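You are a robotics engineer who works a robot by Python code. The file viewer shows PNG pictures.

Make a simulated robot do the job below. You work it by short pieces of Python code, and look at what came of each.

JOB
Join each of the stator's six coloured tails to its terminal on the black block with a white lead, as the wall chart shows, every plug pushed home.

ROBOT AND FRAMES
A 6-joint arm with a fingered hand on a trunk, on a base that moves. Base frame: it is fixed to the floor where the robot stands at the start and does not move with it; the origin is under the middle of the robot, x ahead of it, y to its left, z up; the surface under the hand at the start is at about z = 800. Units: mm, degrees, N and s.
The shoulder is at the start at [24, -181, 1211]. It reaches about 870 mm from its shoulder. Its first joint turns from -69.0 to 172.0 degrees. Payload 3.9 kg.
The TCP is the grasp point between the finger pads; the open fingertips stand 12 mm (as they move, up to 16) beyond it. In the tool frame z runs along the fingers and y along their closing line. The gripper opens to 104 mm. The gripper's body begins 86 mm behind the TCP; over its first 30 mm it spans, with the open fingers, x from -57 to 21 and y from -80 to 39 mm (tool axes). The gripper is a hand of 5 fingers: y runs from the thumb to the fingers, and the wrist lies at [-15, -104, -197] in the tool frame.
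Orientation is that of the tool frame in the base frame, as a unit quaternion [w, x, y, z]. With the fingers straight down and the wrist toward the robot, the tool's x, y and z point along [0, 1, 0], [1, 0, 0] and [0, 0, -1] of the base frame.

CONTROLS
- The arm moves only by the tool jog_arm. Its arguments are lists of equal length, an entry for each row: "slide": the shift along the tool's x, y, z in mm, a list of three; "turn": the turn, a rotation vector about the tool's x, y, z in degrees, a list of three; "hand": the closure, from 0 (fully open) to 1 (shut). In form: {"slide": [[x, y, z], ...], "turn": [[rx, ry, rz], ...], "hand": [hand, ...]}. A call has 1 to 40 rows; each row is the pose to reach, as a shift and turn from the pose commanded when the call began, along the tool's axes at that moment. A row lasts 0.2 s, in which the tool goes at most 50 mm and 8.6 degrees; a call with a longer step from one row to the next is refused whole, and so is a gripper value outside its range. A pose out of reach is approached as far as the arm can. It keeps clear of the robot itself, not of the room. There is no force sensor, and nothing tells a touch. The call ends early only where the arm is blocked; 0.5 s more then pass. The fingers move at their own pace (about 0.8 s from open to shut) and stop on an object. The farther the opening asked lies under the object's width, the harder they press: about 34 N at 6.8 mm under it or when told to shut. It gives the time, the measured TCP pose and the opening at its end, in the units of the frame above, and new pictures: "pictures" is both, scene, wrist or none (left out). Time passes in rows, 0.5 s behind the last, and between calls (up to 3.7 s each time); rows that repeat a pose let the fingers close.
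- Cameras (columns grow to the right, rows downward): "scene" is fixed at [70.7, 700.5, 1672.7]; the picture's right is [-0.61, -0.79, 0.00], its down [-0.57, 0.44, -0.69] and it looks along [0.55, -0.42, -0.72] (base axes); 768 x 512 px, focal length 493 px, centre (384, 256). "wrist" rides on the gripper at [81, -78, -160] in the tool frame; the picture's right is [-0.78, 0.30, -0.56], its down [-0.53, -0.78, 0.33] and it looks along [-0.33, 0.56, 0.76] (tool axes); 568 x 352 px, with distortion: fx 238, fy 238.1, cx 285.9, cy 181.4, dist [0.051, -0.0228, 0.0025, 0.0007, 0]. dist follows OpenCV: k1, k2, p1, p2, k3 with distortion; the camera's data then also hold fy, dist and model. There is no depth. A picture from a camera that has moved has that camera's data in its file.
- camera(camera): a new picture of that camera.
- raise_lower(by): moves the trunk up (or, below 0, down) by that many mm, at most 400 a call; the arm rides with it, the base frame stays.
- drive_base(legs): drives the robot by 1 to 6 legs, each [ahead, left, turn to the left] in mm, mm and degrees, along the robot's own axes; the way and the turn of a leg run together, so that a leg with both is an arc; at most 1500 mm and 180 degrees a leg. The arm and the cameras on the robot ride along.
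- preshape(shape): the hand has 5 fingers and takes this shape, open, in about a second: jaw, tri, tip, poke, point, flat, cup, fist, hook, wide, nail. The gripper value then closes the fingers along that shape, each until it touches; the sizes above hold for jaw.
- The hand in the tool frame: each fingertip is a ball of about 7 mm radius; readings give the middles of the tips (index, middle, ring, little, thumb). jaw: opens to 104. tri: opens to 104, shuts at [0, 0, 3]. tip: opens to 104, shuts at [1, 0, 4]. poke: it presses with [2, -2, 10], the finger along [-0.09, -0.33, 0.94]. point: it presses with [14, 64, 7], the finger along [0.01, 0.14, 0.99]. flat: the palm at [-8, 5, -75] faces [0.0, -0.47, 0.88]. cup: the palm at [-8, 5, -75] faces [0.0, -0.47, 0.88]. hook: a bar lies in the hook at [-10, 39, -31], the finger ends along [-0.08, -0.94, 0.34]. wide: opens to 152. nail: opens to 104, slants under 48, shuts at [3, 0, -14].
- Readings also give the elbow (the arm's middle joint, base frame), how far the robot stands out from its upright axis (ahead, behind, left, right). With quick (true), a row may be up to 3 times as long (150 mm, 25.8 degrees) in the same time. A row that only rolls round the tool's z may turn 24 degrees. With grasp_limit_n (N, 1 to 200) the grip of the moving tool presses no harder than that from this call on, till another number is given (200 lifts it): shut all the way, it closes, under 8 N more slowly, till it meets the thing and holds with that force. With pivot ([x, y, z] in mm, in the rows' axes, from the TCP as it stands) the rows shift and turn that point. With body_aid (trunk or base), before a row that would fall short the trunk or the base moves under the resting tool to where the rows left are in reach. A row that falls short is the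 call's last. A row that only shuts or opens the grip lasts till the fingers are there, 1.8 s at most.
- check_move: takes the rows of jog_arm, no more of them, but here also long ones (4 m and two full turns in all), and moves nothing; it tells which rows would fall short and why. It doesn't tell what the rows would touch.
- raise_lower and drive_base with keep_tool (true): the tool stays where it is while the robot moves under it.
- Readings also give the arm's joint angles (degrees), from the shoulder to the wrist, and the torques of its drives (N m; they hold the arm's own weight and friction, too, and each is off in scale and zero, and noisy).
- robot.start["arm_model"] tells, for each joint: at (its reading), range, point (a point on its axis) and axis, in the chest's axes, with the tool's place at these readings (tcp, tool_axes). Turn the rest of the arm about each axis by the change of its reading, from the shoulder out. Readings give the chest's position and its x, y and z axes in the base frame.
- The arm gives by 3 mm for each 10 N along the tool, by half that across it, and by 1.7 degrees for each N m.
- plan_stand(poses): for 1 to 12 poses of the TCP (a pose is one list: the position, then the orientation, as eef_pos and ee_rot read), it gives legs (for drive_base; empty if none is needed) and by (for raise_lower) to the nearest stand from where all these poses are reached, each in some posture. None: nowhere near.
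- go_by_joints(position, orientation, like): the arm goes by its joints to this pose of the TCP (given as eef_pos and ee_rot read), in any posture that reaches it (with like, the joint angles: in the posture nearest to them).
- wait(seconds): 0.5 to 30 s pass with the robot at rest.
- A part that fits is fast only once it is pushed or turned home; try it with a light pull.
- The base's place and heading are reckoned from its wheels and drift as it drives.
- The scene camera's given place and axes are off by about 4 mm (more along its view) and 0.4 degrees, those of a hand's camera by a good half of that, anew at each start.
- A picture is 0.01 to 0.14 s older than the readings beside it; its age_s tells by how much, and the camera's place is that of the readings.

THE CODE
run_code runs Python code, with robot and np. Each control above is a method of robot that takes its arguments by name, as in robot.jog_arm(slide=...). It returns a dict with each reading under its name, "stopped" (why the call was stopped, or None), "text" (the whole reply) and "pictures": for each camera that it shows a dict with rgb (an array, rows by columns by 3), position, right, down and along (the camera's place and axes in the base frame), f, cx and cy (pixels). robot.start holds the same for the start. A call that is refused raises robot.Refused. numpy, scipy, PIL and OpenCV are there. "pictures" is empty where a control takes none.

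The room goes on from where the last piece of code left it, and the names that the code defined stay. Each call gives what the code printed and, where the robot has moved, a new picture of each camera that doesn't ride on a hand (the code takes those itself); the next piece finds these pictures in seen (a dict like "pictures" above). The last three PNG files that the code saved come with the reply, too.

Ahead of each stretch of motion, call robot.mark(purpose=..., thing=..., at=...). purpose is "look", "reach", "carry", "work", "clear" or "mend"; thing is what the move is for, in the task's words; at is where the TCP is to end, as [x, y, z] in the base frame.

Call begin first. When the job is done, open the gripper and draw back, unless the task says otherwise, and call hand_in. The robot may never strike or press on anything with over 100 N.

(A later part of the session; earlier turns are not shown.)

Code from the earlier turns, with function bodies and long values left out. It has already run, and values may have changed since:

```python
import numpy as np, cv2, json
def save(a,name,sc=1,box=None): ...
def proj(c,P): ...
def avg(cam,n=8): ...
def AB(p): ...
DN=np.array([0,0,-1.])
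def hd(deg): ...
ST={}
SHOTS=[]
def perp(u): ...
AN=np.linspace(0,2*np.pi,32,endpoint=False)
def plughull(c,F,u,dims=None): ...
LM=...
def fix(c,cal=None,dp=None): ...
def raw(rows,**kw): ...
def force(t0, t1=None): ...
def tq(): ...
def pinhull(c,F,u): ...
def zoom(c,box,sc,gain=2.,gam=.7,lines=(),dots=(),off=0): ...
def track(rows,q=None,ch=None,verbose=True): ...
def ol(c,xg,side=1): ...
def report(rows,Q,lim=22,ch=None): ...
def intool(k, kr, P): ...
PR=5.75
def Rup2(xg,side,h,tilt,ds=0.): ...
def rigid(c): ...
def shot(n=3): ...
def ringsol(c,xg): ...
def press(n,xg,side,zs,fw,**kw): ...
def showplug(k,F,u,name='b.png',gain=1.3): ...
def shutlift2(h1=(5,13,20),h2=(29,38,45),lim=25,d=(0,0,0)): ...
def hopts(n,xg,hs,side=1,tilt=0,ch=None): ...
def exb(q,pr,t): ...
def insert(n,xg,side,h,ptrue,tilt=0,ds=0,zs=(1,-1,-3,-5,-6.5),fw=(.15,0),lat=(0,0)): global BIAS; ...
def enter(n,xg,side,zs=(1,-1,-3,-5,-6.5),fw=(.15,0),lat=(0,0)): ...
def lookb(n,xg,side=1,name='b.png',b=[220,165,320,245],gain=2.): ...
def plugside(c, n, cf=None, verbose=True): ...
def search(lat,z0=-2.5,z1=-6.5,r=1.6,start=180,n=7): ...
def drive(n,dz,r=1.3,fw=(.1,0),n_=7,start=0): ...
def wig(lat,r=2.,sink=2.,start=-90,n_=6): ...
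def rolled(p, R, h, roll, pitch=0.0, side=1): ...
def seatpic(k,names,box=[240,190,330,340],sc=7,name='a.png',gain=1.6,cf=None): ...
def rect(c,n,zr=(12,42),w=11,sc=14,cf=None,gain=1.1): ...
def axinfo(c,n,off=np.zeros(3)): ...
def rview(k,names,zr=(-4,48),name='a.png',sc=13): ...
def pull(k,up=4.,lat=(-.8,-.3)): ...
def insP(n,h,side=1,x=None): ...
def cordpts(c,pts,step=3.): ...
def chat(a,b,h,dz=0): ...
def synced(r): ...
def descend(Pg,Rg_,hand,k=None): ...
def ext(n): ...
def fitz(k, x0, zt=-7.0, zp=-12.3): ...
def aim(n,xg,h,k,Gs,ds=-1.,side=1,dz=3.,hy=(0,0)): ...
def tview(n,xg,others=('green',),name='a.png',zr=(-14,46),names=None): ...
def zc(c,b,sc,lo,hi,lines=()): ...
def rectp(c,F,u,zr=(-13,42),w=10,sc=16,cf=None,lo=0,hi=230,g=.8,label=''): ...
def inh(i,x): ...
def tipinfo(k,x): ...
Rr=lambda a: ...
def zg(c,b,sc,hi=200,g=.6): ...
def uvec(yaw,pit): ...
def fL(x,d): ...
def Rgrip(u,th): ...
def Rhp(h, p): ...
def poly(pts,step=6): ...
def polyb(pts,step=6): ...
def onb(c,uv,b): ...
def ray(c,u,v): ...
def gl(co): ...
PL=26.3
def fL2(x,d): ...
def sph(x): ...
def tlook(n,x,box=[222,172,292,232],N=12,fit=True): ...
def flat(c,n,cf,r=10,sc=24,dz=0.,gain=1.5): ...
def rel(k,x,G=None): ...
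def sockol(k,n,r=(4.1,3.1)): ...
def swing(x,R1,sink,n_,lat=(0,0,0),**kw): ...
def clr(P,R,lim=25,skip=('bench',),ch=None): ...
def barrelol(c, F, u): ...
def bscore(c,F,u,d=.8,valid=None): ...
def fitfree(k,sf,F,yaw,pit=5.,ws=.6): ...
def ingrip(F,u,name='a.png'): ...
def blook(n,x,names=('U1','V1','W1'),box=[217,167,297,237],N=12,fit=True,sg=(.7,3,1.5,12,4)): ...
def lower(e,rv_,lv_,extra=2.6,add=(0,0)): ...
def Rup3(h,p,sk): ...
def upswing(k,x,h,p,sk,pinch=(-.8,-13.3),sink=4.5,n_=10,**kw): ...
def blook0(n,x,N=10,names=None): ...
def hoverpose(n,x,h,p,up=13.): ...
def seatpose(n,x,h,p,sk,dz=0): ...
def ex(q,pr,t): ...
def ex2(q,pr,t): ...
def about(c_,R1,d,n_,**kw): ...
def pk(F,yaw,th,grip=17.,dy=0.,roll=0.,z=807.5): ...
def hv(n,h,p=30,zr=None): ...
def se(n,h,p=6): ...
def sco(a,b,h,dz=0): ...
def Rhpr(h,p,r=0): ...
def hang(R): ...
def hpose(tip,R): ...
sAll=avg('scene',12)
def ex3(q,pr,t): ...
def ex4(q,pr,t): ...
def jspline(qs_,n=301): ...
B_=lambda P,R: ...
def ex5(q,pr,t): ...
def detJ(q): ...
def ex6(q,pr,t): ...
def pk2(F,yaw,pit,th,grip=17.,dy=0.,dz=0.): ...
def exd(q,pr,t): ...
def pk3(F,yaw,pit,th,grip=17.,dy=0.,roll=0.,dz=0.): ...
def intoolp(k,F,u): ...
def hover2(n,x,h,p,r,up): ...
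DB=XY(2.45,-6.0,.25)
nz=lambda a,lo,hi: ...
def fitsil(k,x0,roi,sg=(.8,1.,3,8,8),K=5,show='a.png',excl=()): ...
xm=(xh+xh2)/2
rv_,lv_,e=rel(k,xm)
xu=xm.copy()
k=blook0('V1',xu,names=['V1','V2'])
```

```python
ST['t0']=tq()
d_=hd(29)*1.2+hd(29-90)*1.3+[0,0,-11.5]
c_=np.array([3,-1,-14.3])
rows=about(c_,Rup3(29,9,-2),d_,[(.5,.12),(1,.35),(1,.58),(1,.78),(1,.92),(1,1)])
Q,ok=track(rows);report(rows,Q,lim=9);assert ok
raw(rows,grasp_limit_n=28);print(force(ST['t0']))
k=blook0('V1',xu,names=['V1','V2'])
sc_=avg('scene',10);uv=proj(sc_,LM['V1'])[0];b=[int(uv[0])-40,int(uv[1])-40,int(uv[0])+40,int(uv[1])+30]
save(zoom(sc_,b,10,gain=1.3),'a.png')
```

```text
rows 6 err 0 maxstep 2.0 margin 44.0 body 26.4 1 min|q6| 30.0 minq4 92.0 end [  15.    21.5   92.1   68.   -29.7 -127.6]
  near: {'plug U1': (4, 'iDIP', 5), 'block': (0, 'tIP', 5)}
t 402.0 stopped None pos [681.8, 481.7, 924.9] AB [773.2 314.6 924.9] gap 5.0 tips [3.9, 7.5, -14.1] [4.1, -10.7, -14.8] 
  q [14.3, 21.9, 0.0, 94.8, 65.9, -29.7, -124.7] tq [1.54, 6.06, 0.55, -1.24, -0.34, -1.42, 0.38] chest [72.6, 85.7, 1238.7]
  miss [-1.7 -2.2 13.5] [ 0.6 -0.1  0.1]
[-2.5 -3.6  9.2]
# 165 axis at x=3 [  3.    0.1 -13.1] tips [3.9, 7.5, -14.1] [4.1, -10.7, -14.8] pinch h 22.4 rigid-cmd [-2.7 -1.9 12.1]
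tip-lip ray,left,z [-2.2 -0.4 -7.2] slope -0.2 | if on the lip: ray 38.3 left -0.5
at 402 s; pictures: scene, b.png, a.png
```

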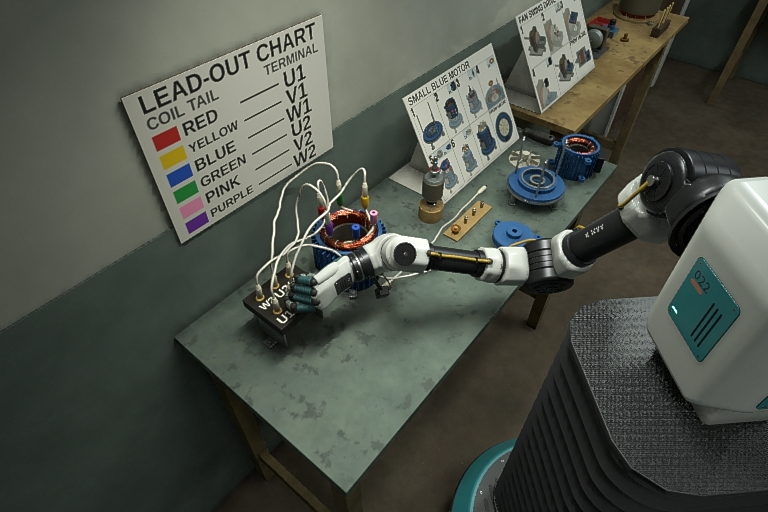

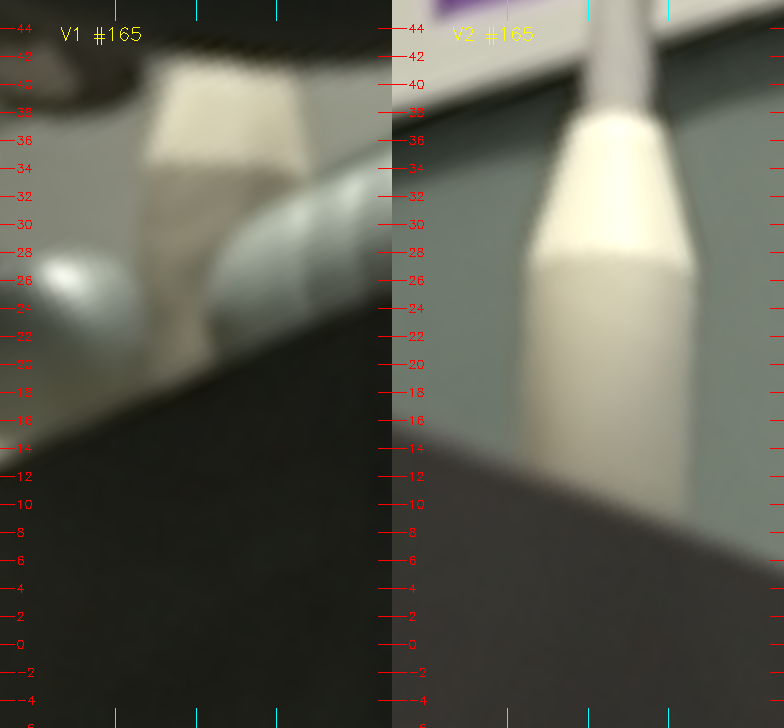

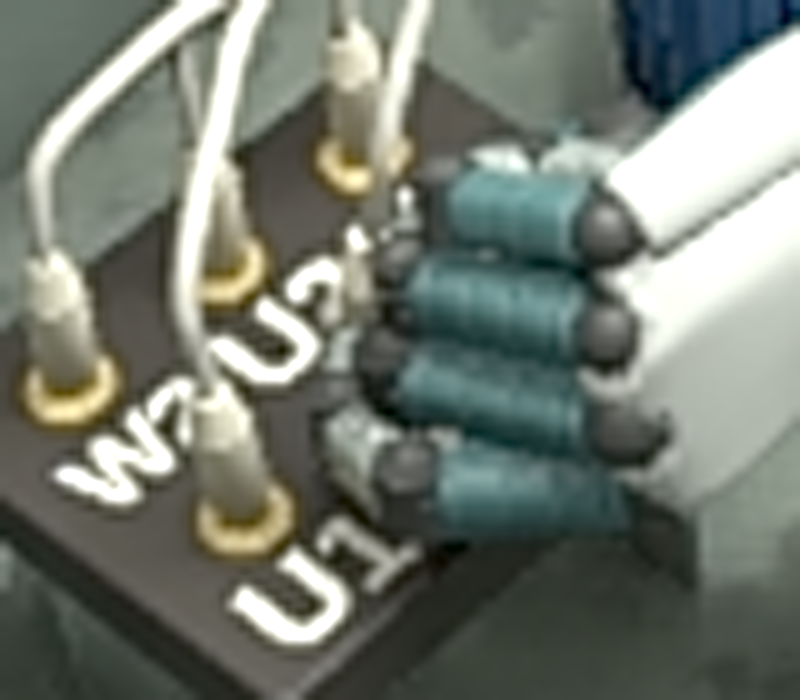

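```python
sc_=avg('scene',30);scf=fix(sc_)
uv=proj(scf,LM['V1'])[0];b=[int(uv[0])-42,int(uv[1])-42,int(uv[0])+10,int(uv[1])+22]
L=[plughull(scf,LM[n],DN) for n in('U1','W2','U2','V2')]+[plughull(scf,LM['V1']+[0,0,6.3],DN)]
save(np.hstack([zoom(sc_,b,16,gain=1.1),zoom(sc_,b,16,gain=1.1,lines=L)]),'a.png')
k2=shot(30);k2['kr']=fix(k2,dp=np.r_[DB,0,0,0]);k2['Gs']=intool(k2,k2['kr'],LM['V1'])
L=[plughull(k2['kr'],LM[n],DN) for n in('U1','W2','U2','V2')]+[plughull(k2['kr'],LM['V1']+[0,0,6.3],DN)]
bb=[255,170,335,290]
save(np.hstack([zoom(k2,bb,10,gain=1.3),zoom(k2,bb,10,gain=1.3,lines=L)]),'b.png');save(zoom(k2,[0,0,568,352],3,gain=1.4),'c.png')
```

```text
at 402 s; pictures: a.png, b.png, c.png
```

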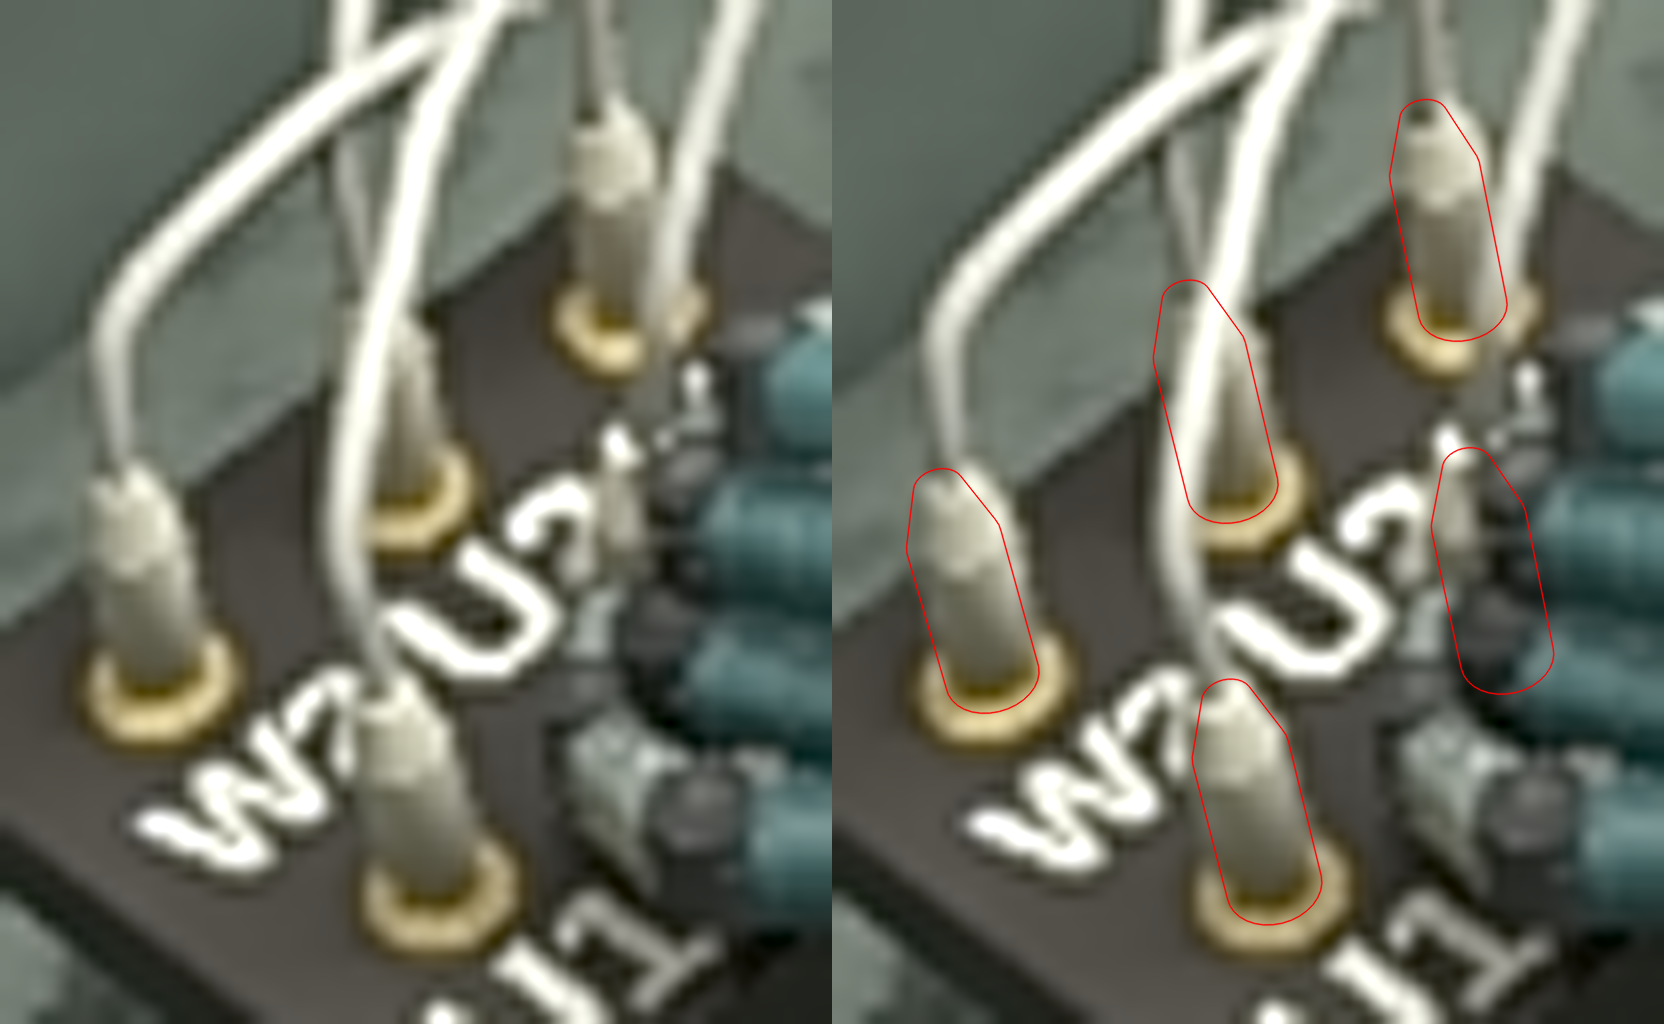

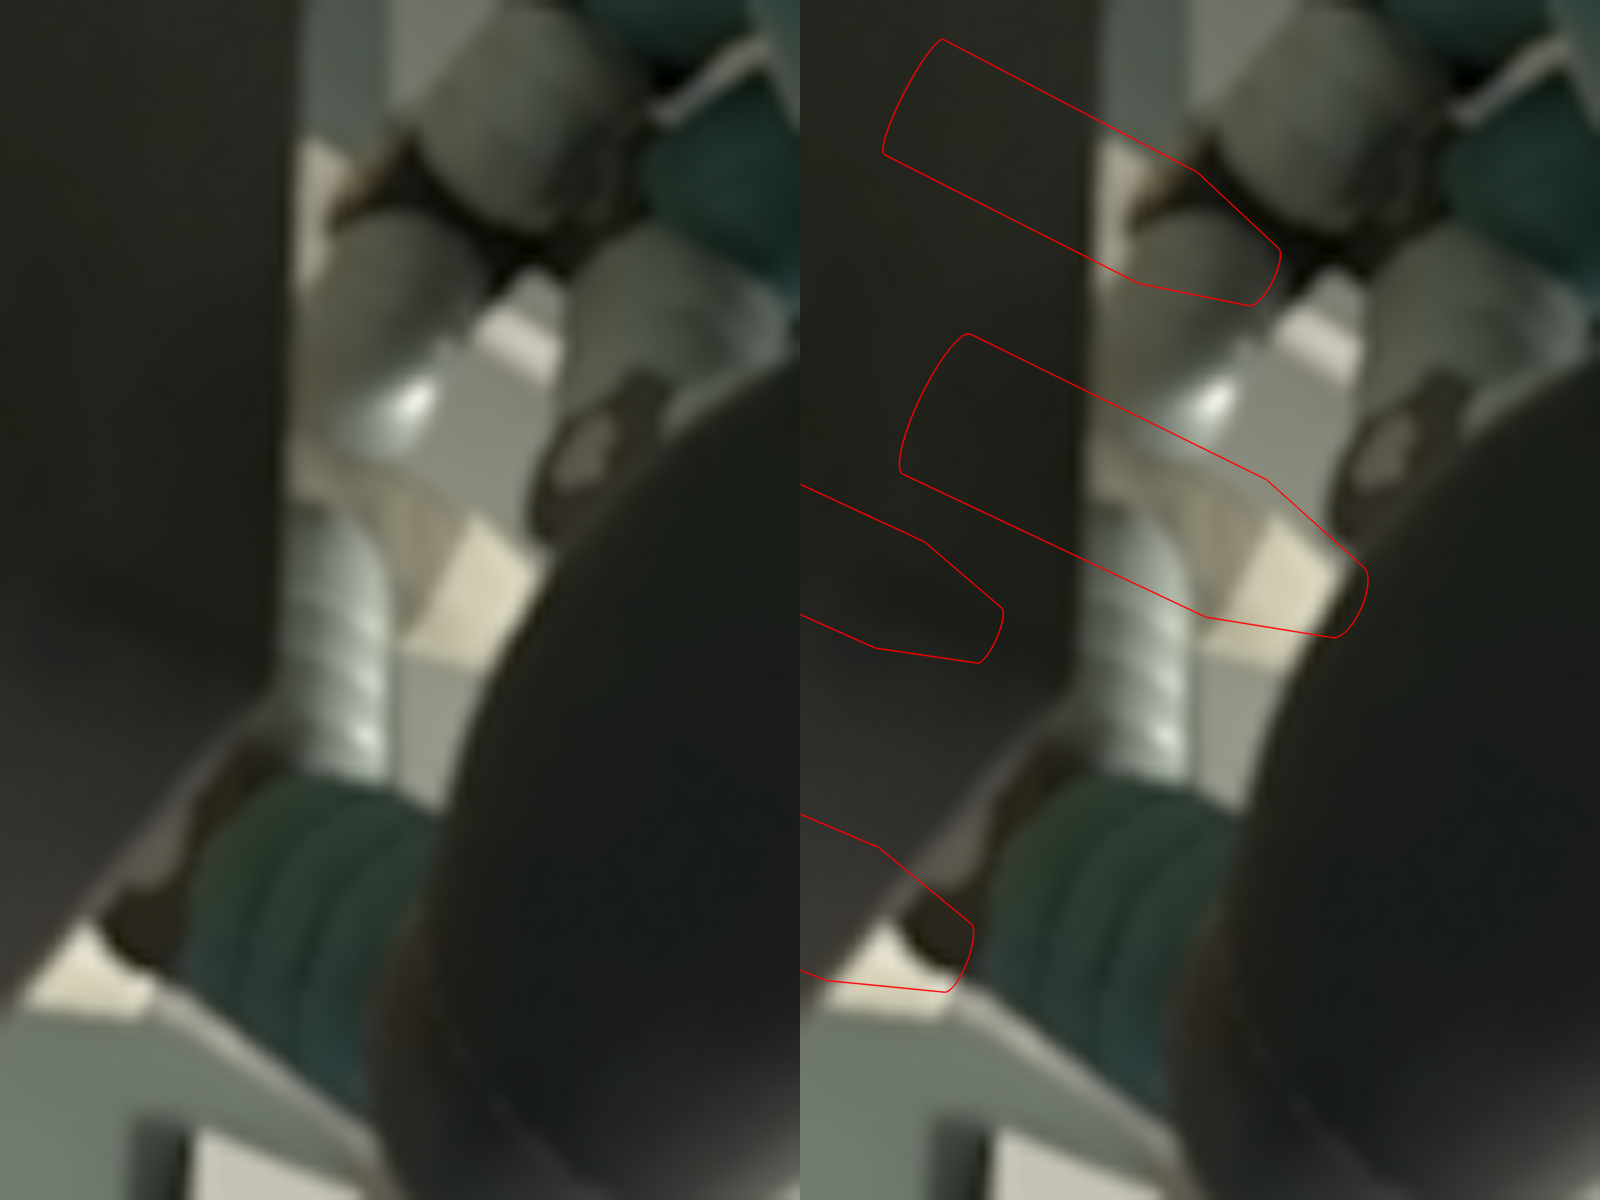

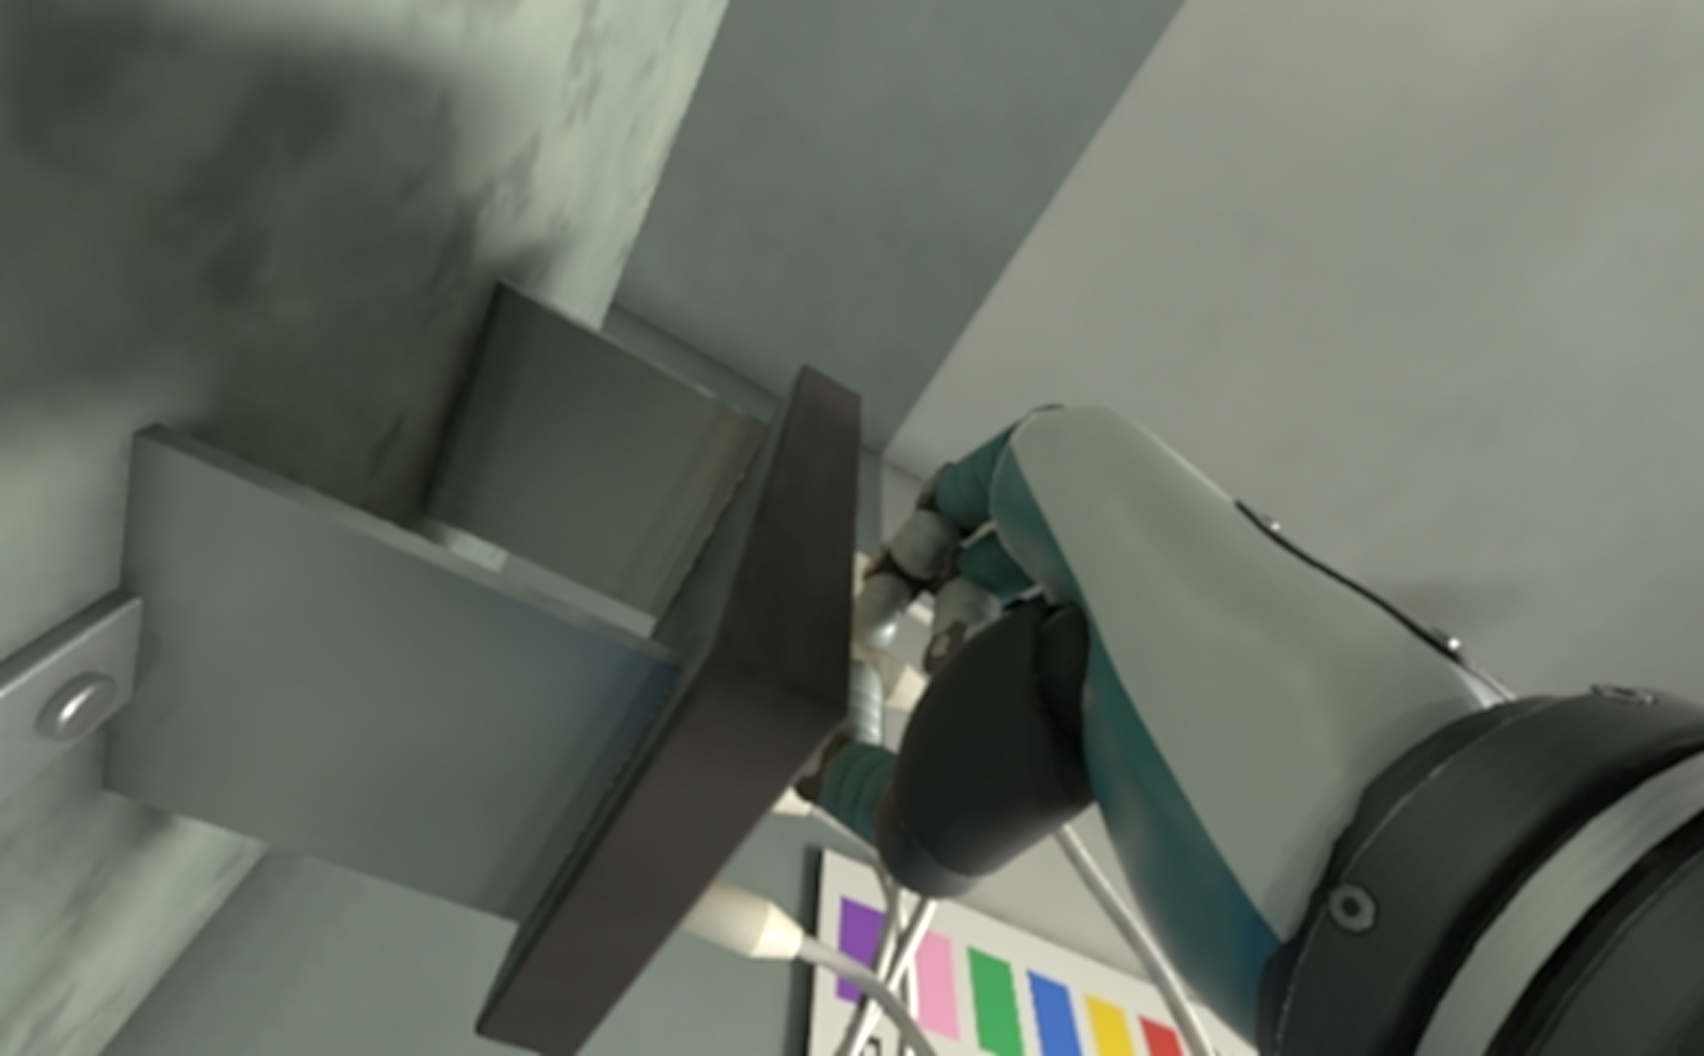

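```python
k164=SHOTS[164]
for nm,kk in(('164',k164),('166',k2)):
    if 'kr' not in kk: kk['kr']=fix(kk,dp=np.r_[DB,0,0,0])
v=LM['V1']-k2['kr']['position'];print(AB(v));v[2]=0;v/=np.linalg.norm(v)
uB=DN*np.cos(np.radians(22))+v*np.sin(np.radians(22));pinw=LM['V1']+[0,0,25.]
FB=pinw+uB*19.5
def ringl(c,F,u):
    a,b=perp(u);return proj(c,F-u*PL+PR*(np.cos(AN)[:,None]*a+np.sin(AN)[:,None]*b))
ims=[]
for kk in(k164,k2):
    bb=[280,212,316,244]
    ims.append(zoom(kk,bb,16,gain=1.2,gam=1))
uv=proj(k2['kr'],LM['V2']+[0,0,28])[0];bb=[int(uv[0])-16,int(uv[1])-14,int(uv[0])+20,int(uv[1])+18]
ims.append(zoom(k2,bb,16,gain=1.,gam=1,lines=[ringl(k2['kr'],LM['V2'],DN)]))
save(np.hstack(ims),'a.png')
uv=proj(scf,LM['V1'])[0];b=[int(uv[0])-18,int(uv[1])-38,int(uv[0])+10,int(uv[1])+10]
save(np.hstack([zoom(sc_,b,22,gain=1.2),zoom(sc_,b,22,gain=1.2,lines=[plughull(scf,LM['V1']+[0,0,6.3],DN)+[.5,0]]),zoom(sc_,b,22,gain=1.2,lines=[plughull(scf,FB,uB)+[.5,0],pinhull(scf,FB,uB)+[.5,0]])]),'b.png')
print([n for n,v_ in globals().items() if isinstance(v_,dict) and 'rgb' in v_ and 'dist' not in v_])
```

```text
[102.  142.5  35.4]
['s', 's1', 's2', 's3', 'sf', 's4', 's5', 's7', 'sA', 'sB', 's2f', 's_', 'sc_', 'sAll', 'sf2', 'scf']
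at 402 s; pictures: a.png, b.png
```

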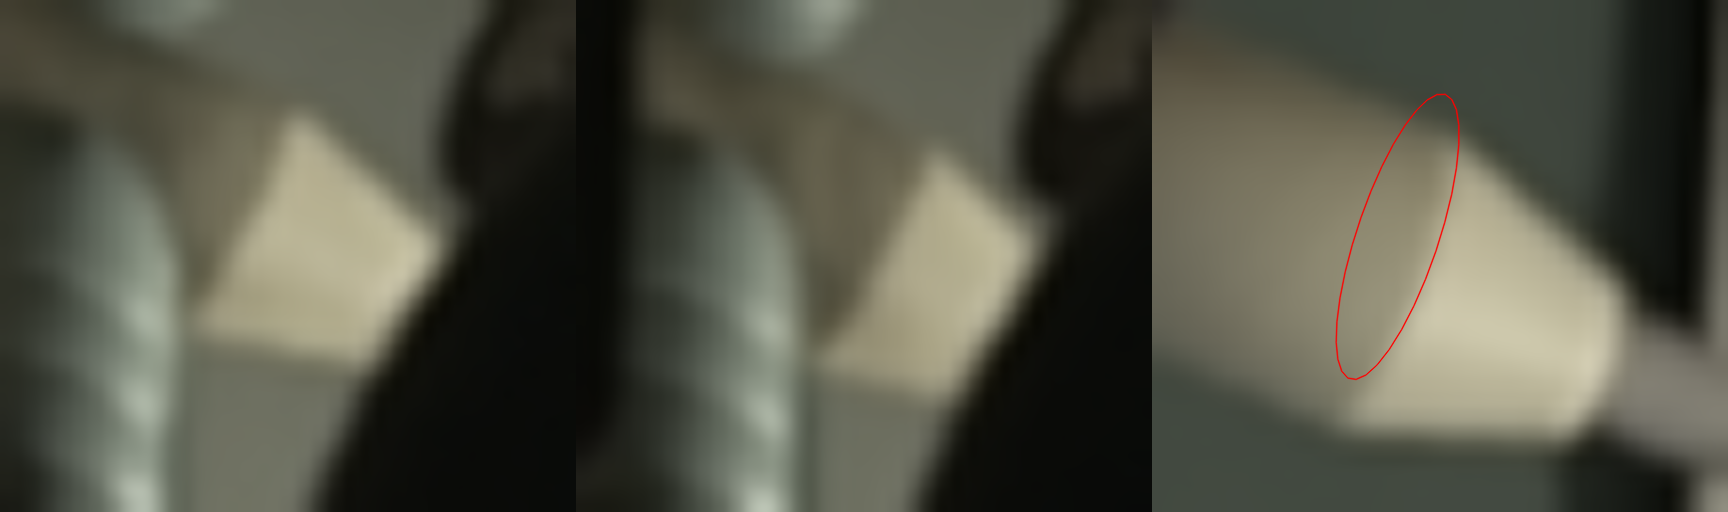

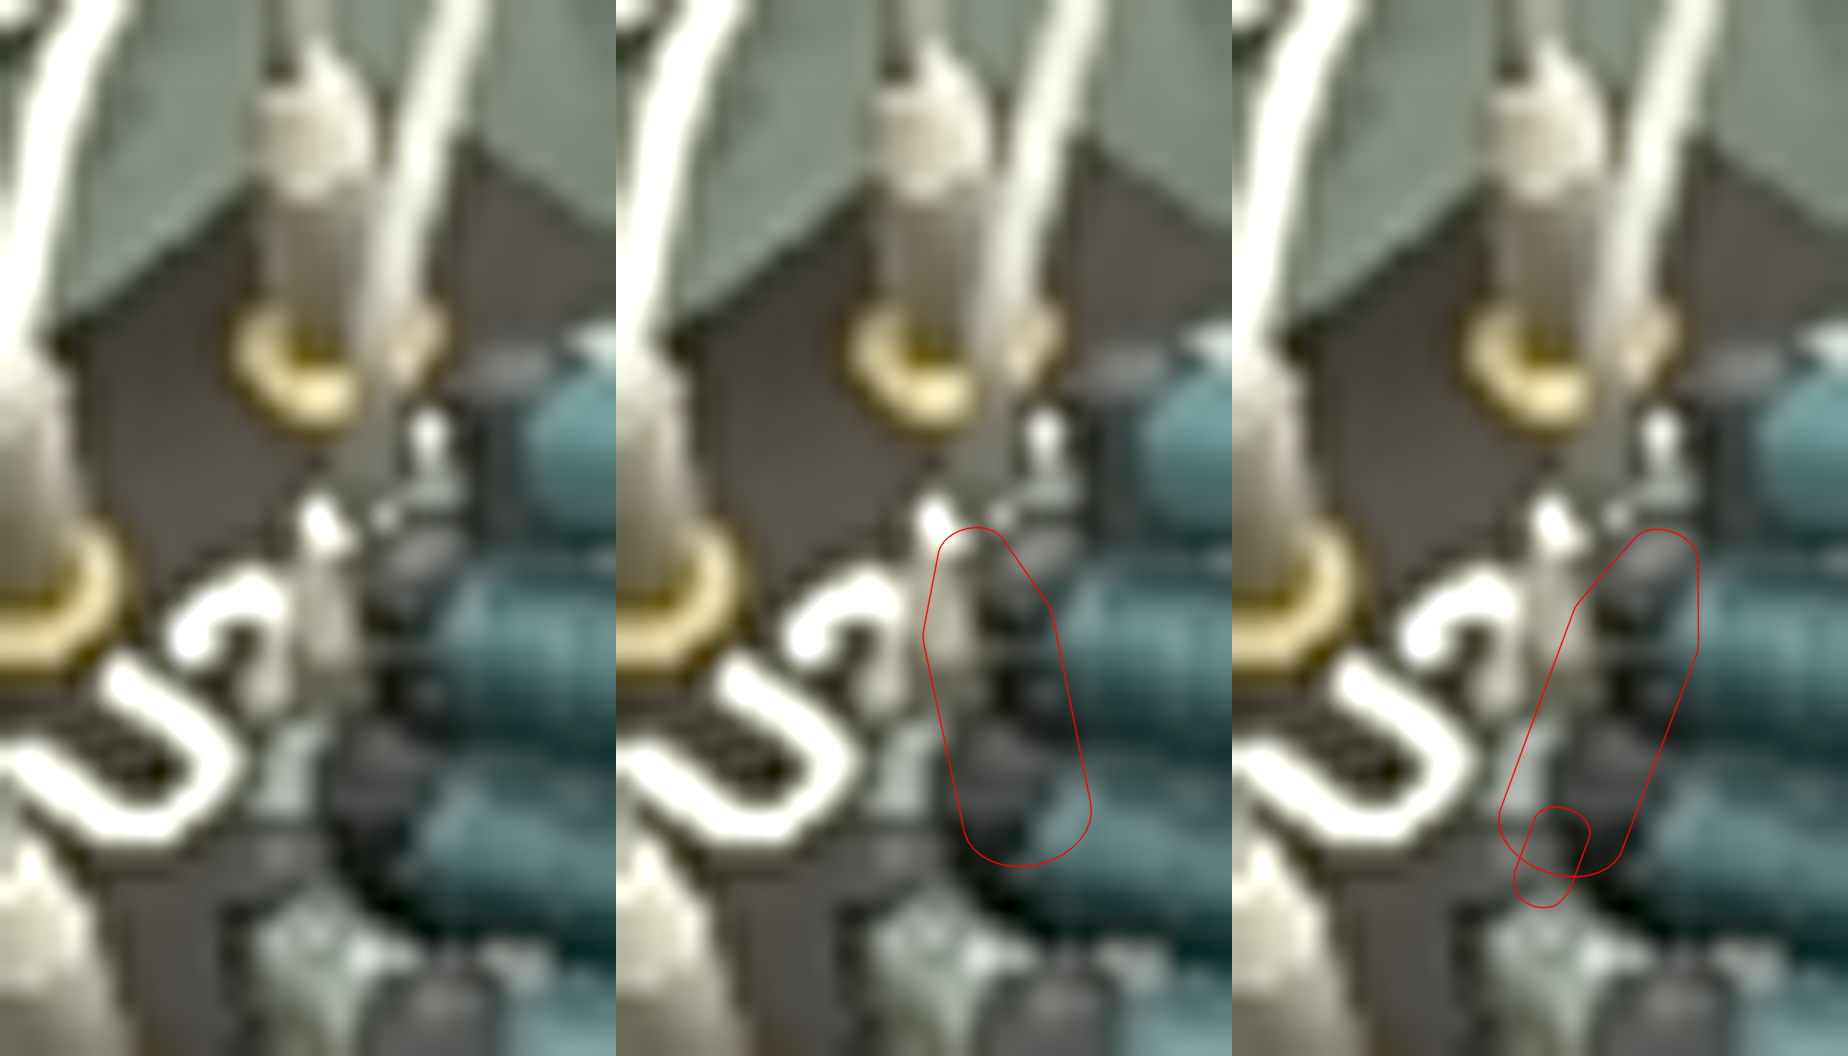

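```python
c_=np.array([3,-1.5,-13.])
d_=hd(29+90)*1.0+hd(29)*.3+[0,0,-3.0]
rows=about(c_,Rup3(29,9,2),d_,[(.4,.15),(.8,.45),(1,.8),(1,1)])
Q,ok=track(rows);report(rows,Q,lim=9);assert ok
raw(rows);print(force(ST['t0']))
k=blook0('V1',xu,names=['V1','V2'])
sc_=avg('scene',10);scf=fix(sc_);uv=proj(scf,LM['V1'])[0];b=[int(uv[0])-42,int(uv[1])-42,int(uv[0])+10,int(uv[1])+22]
save(zoom(sc_,b,12,gain=1.2),'a.png')
```

```text
rows 4 err 0 maxstep 3.0 margin 44.0 body 25.8 3 min|q6| 31.0 minq4 92.0 end [  15.8   20.5   91.6   63.9  -32.  -128. ]
  near: {'block': (-1, 'iDIP', 3), 'plug U1': (4, 'iDIP', 3)}
t 402.9 stopped None pos [680.0, 482.9, 922.4] AB [771.8 316.2 922.4] gap 4.2 tips [3.6, 8.8, -13.9] [1.9, -11.4, -14.6] 
  q [14.6, 21.1, 0.0, 94.9, 62.3, -31.7, -125.1] tq [1.09, 6.23, 0.63, -2.53, -0.75, -1.43, 0.36] chest [72.5, 86.4, 1239.2]
  miss [-2.9 -2.  14.1] [ 1.1 -0.3 -0.1]
[-5.8 -3.9 11.4]
# 167 axis at x=3 [  3.   -1.7 -13.2] tips [3.6, 8.8, -13.9] [1.9, -11.4, -14.6] pinch h 21.1 rigid-cmd [-3.3 -1.2 13.9]
tip-lip ray,left,z [-2.  -0.4 -8.4] slope -0.19 | if on the lip: ray 52.8 left -0.5
at 403 s; pictures: scene, b.png, a.png
```

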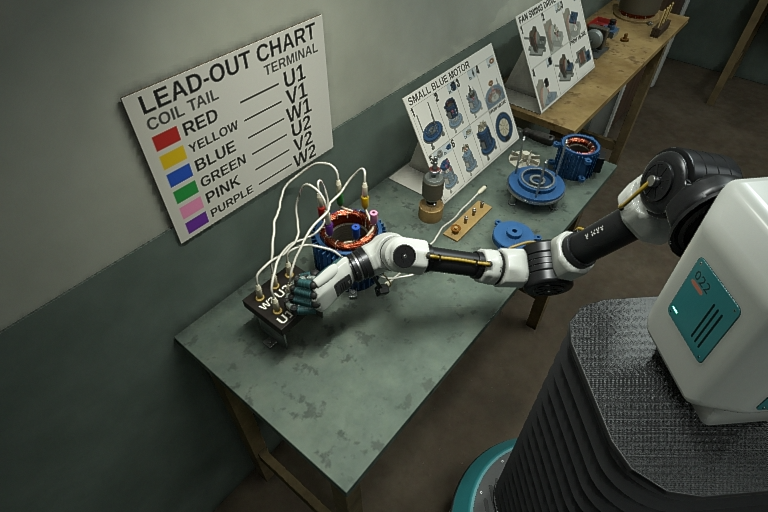

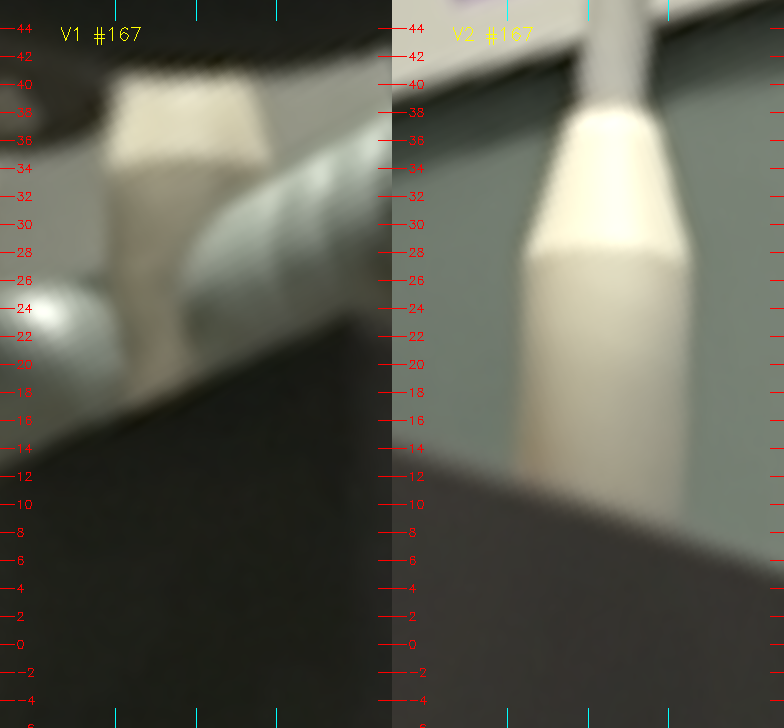

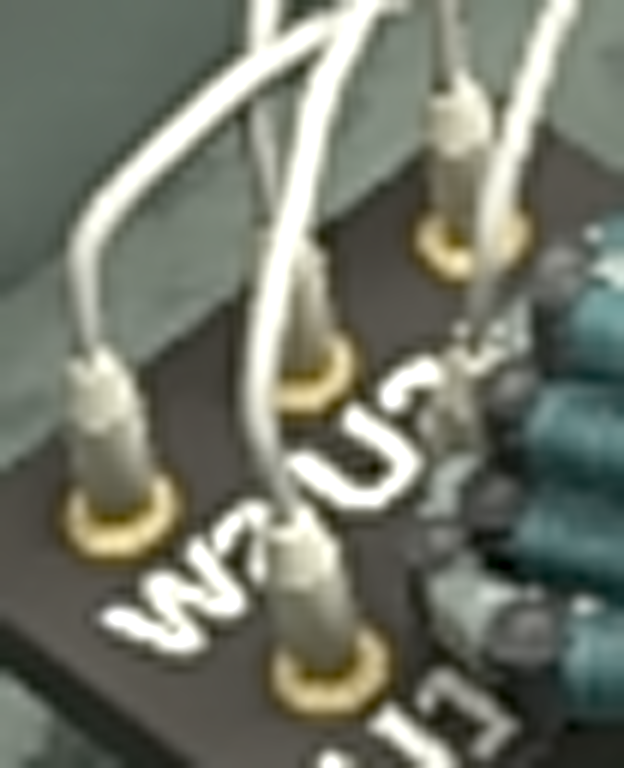

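```python
sc_=avg('scene',40);scf=fix(sc_)
uv=proj(scf,LM['V1'])[0];b=[int(uv[0])-18,int(uv[1])-38,int(uv[0])+10,int(uv[1])+10]
L=[plughull(scf,LM['V1']+[0,0,6.1],DN)+[.5,0],plughull(scf,LM['V2'],DN)+[.5,0]]
save(np.hstack([zoom(sc_,b,22,gain=1.,gam=.9),zoom(sc_,b,22,gain=1.,gam=.9,lines=L),zoom(sAll,b,22,gain=1.,gam=.9,lines=L)]),'b.png')
k2=shot(30);k2['kr']=fix(k2,dp=np.r_[DB,0,0,0])
L=[plughull(k2['kr'],LM[n],DN) for n in('U1','W2','U2','V2')]+[plughull(k2['kr'],LM['V1']+[0,0,6.1],DN)]
bb=[255,170,335,290]
save(np.hstack([zoom(k2,bb,10,gain=1.3),zoom(k2,bb,10,gain=1.3,lines=L)]),'a.png')
print(ST['r']['fingertips'])
```

```text
[[3.6, 8.8, -13.9], [-8.4, -2.0, -59.1], [-25.2, -4.9, -64.3], [-36.6, -5.5, -69.8], [1.9, -11.4, -14.6]]
at 403 s; pictures: b.png, a.png
```

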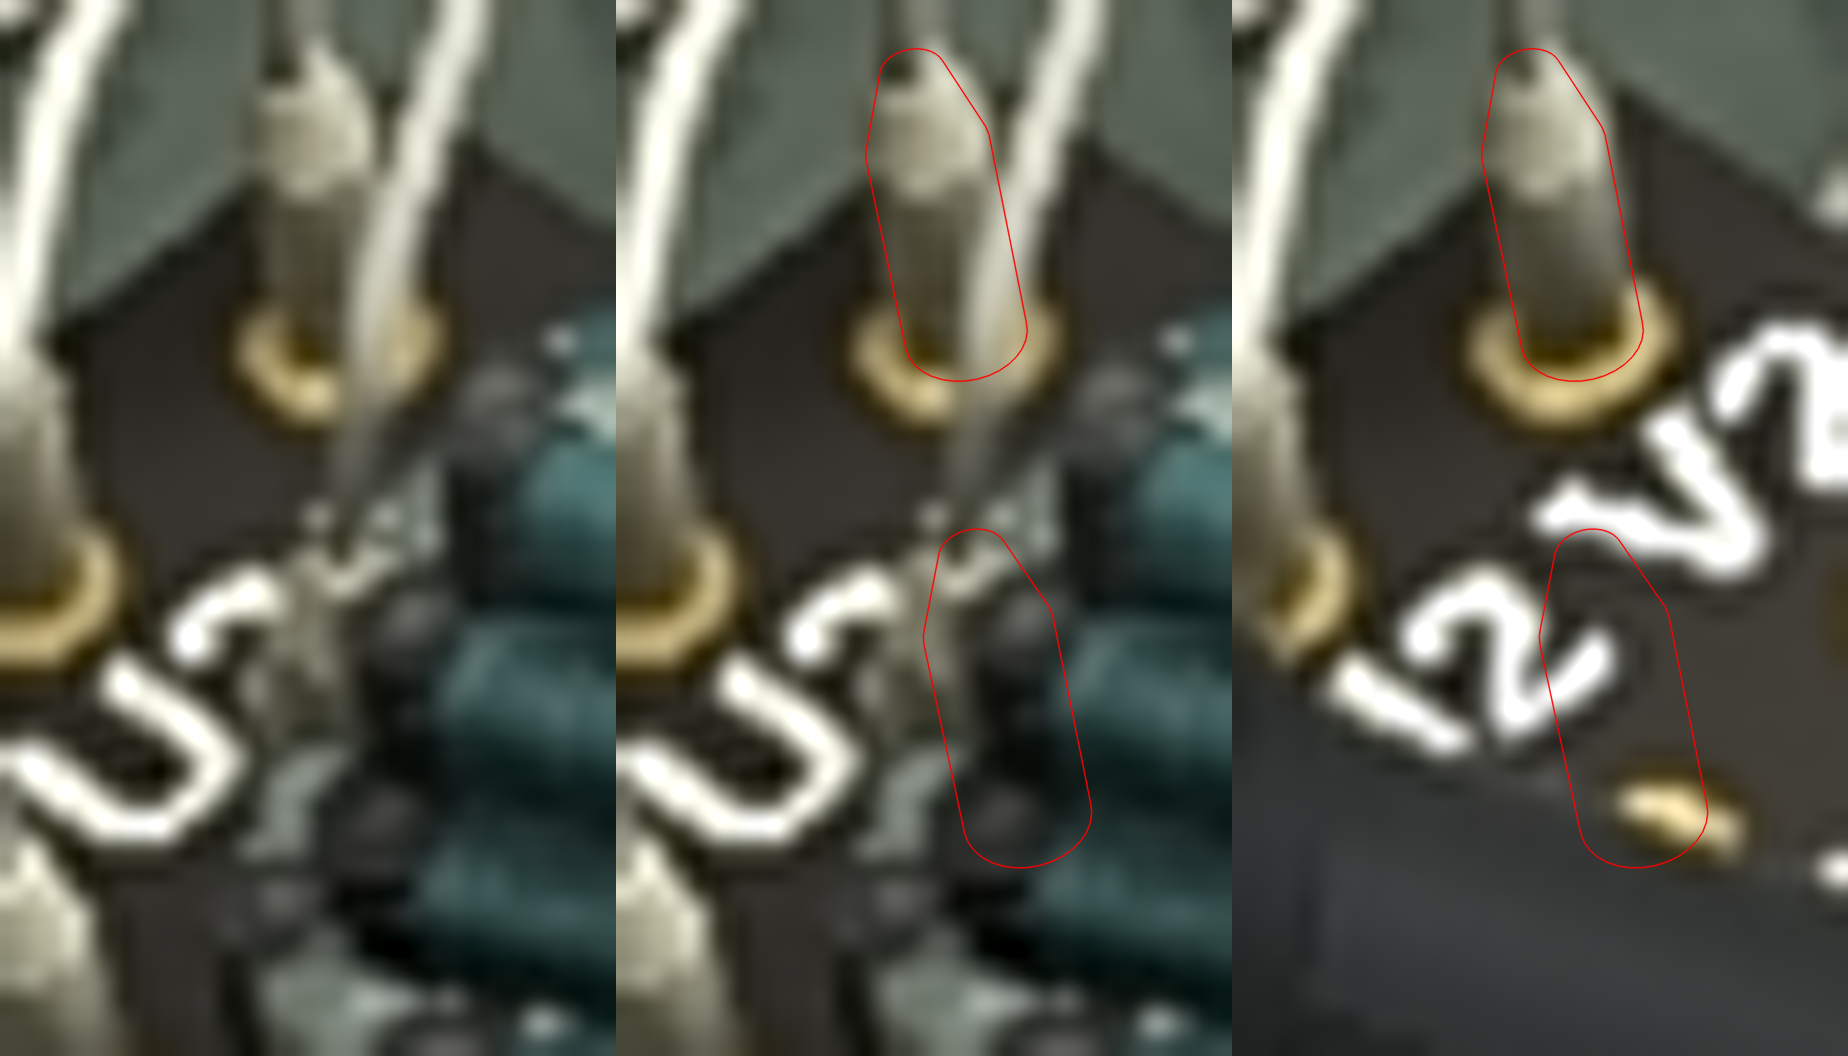

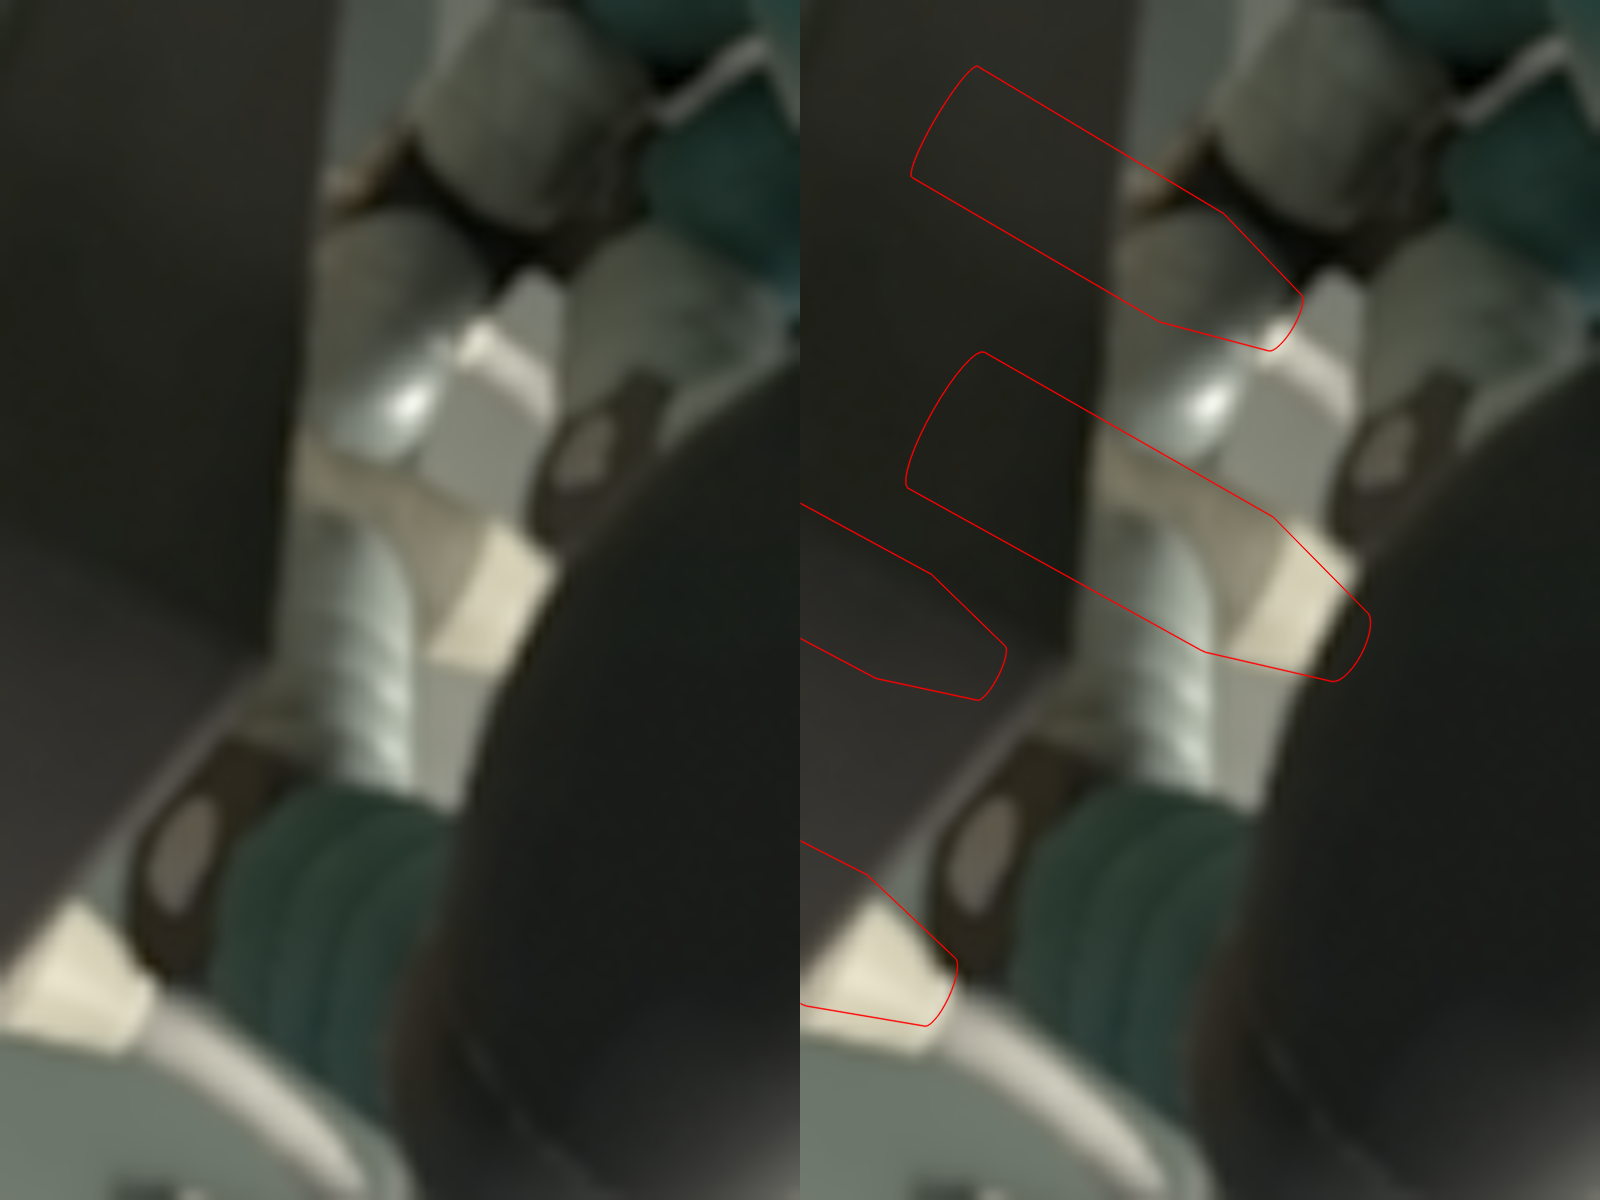

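```python
sh=LM['V1']-k['Gs'];print(AB(sh))
tips=[k['p']+k['R']@np.array(t)+sh for t in ST['r']['fingertips']]
def circ(c,P,r):
    d=P-c['position'];d/=np.linalg.norm(d);a,b=perp(d);return proj(c,P+r*(np.cos(AN)[:,None]*a+np.sin(AN)[:,None]*b))+[.5,0]
b=[int(uv[0])-22,int(uv[1])-38,int(uv[0])+16,int(uv[1])+14]
L=[circ(scf,tips[0],7),circ(scf,tips[4],7),plughull(scf,LM['V1']+[0,0,6.1],DN)+[.5,0]]
save(np.hstack([zoom(sc_,b,22,gain=1.8,gam=.9),zoom(sc_,b,22,gain=1.8,gam=.9,lines=L)]),'b.png')
print([AB(t-LM['V1']).round(1) for t in tips])
b2=[int(uv[0])-50,int(uv[1])-150,int(uv[0])+100,int(uv[1])+30]
save(zoom(sc_,b2,6,gain=1.1,gam=.9),'a.png')
```

```text
[ 2.5 -6.   0.2]
[array([-5.9,  8.8, 20.3]), array([-38.4, -21.3,  38.8]), array([-39.6, -24.8,  56.3]), array([-42.8, -26.9,  68.3]), array([ 3.6, -9. , 22.6])]
at 403 s; pictures: b.png, a.png
```

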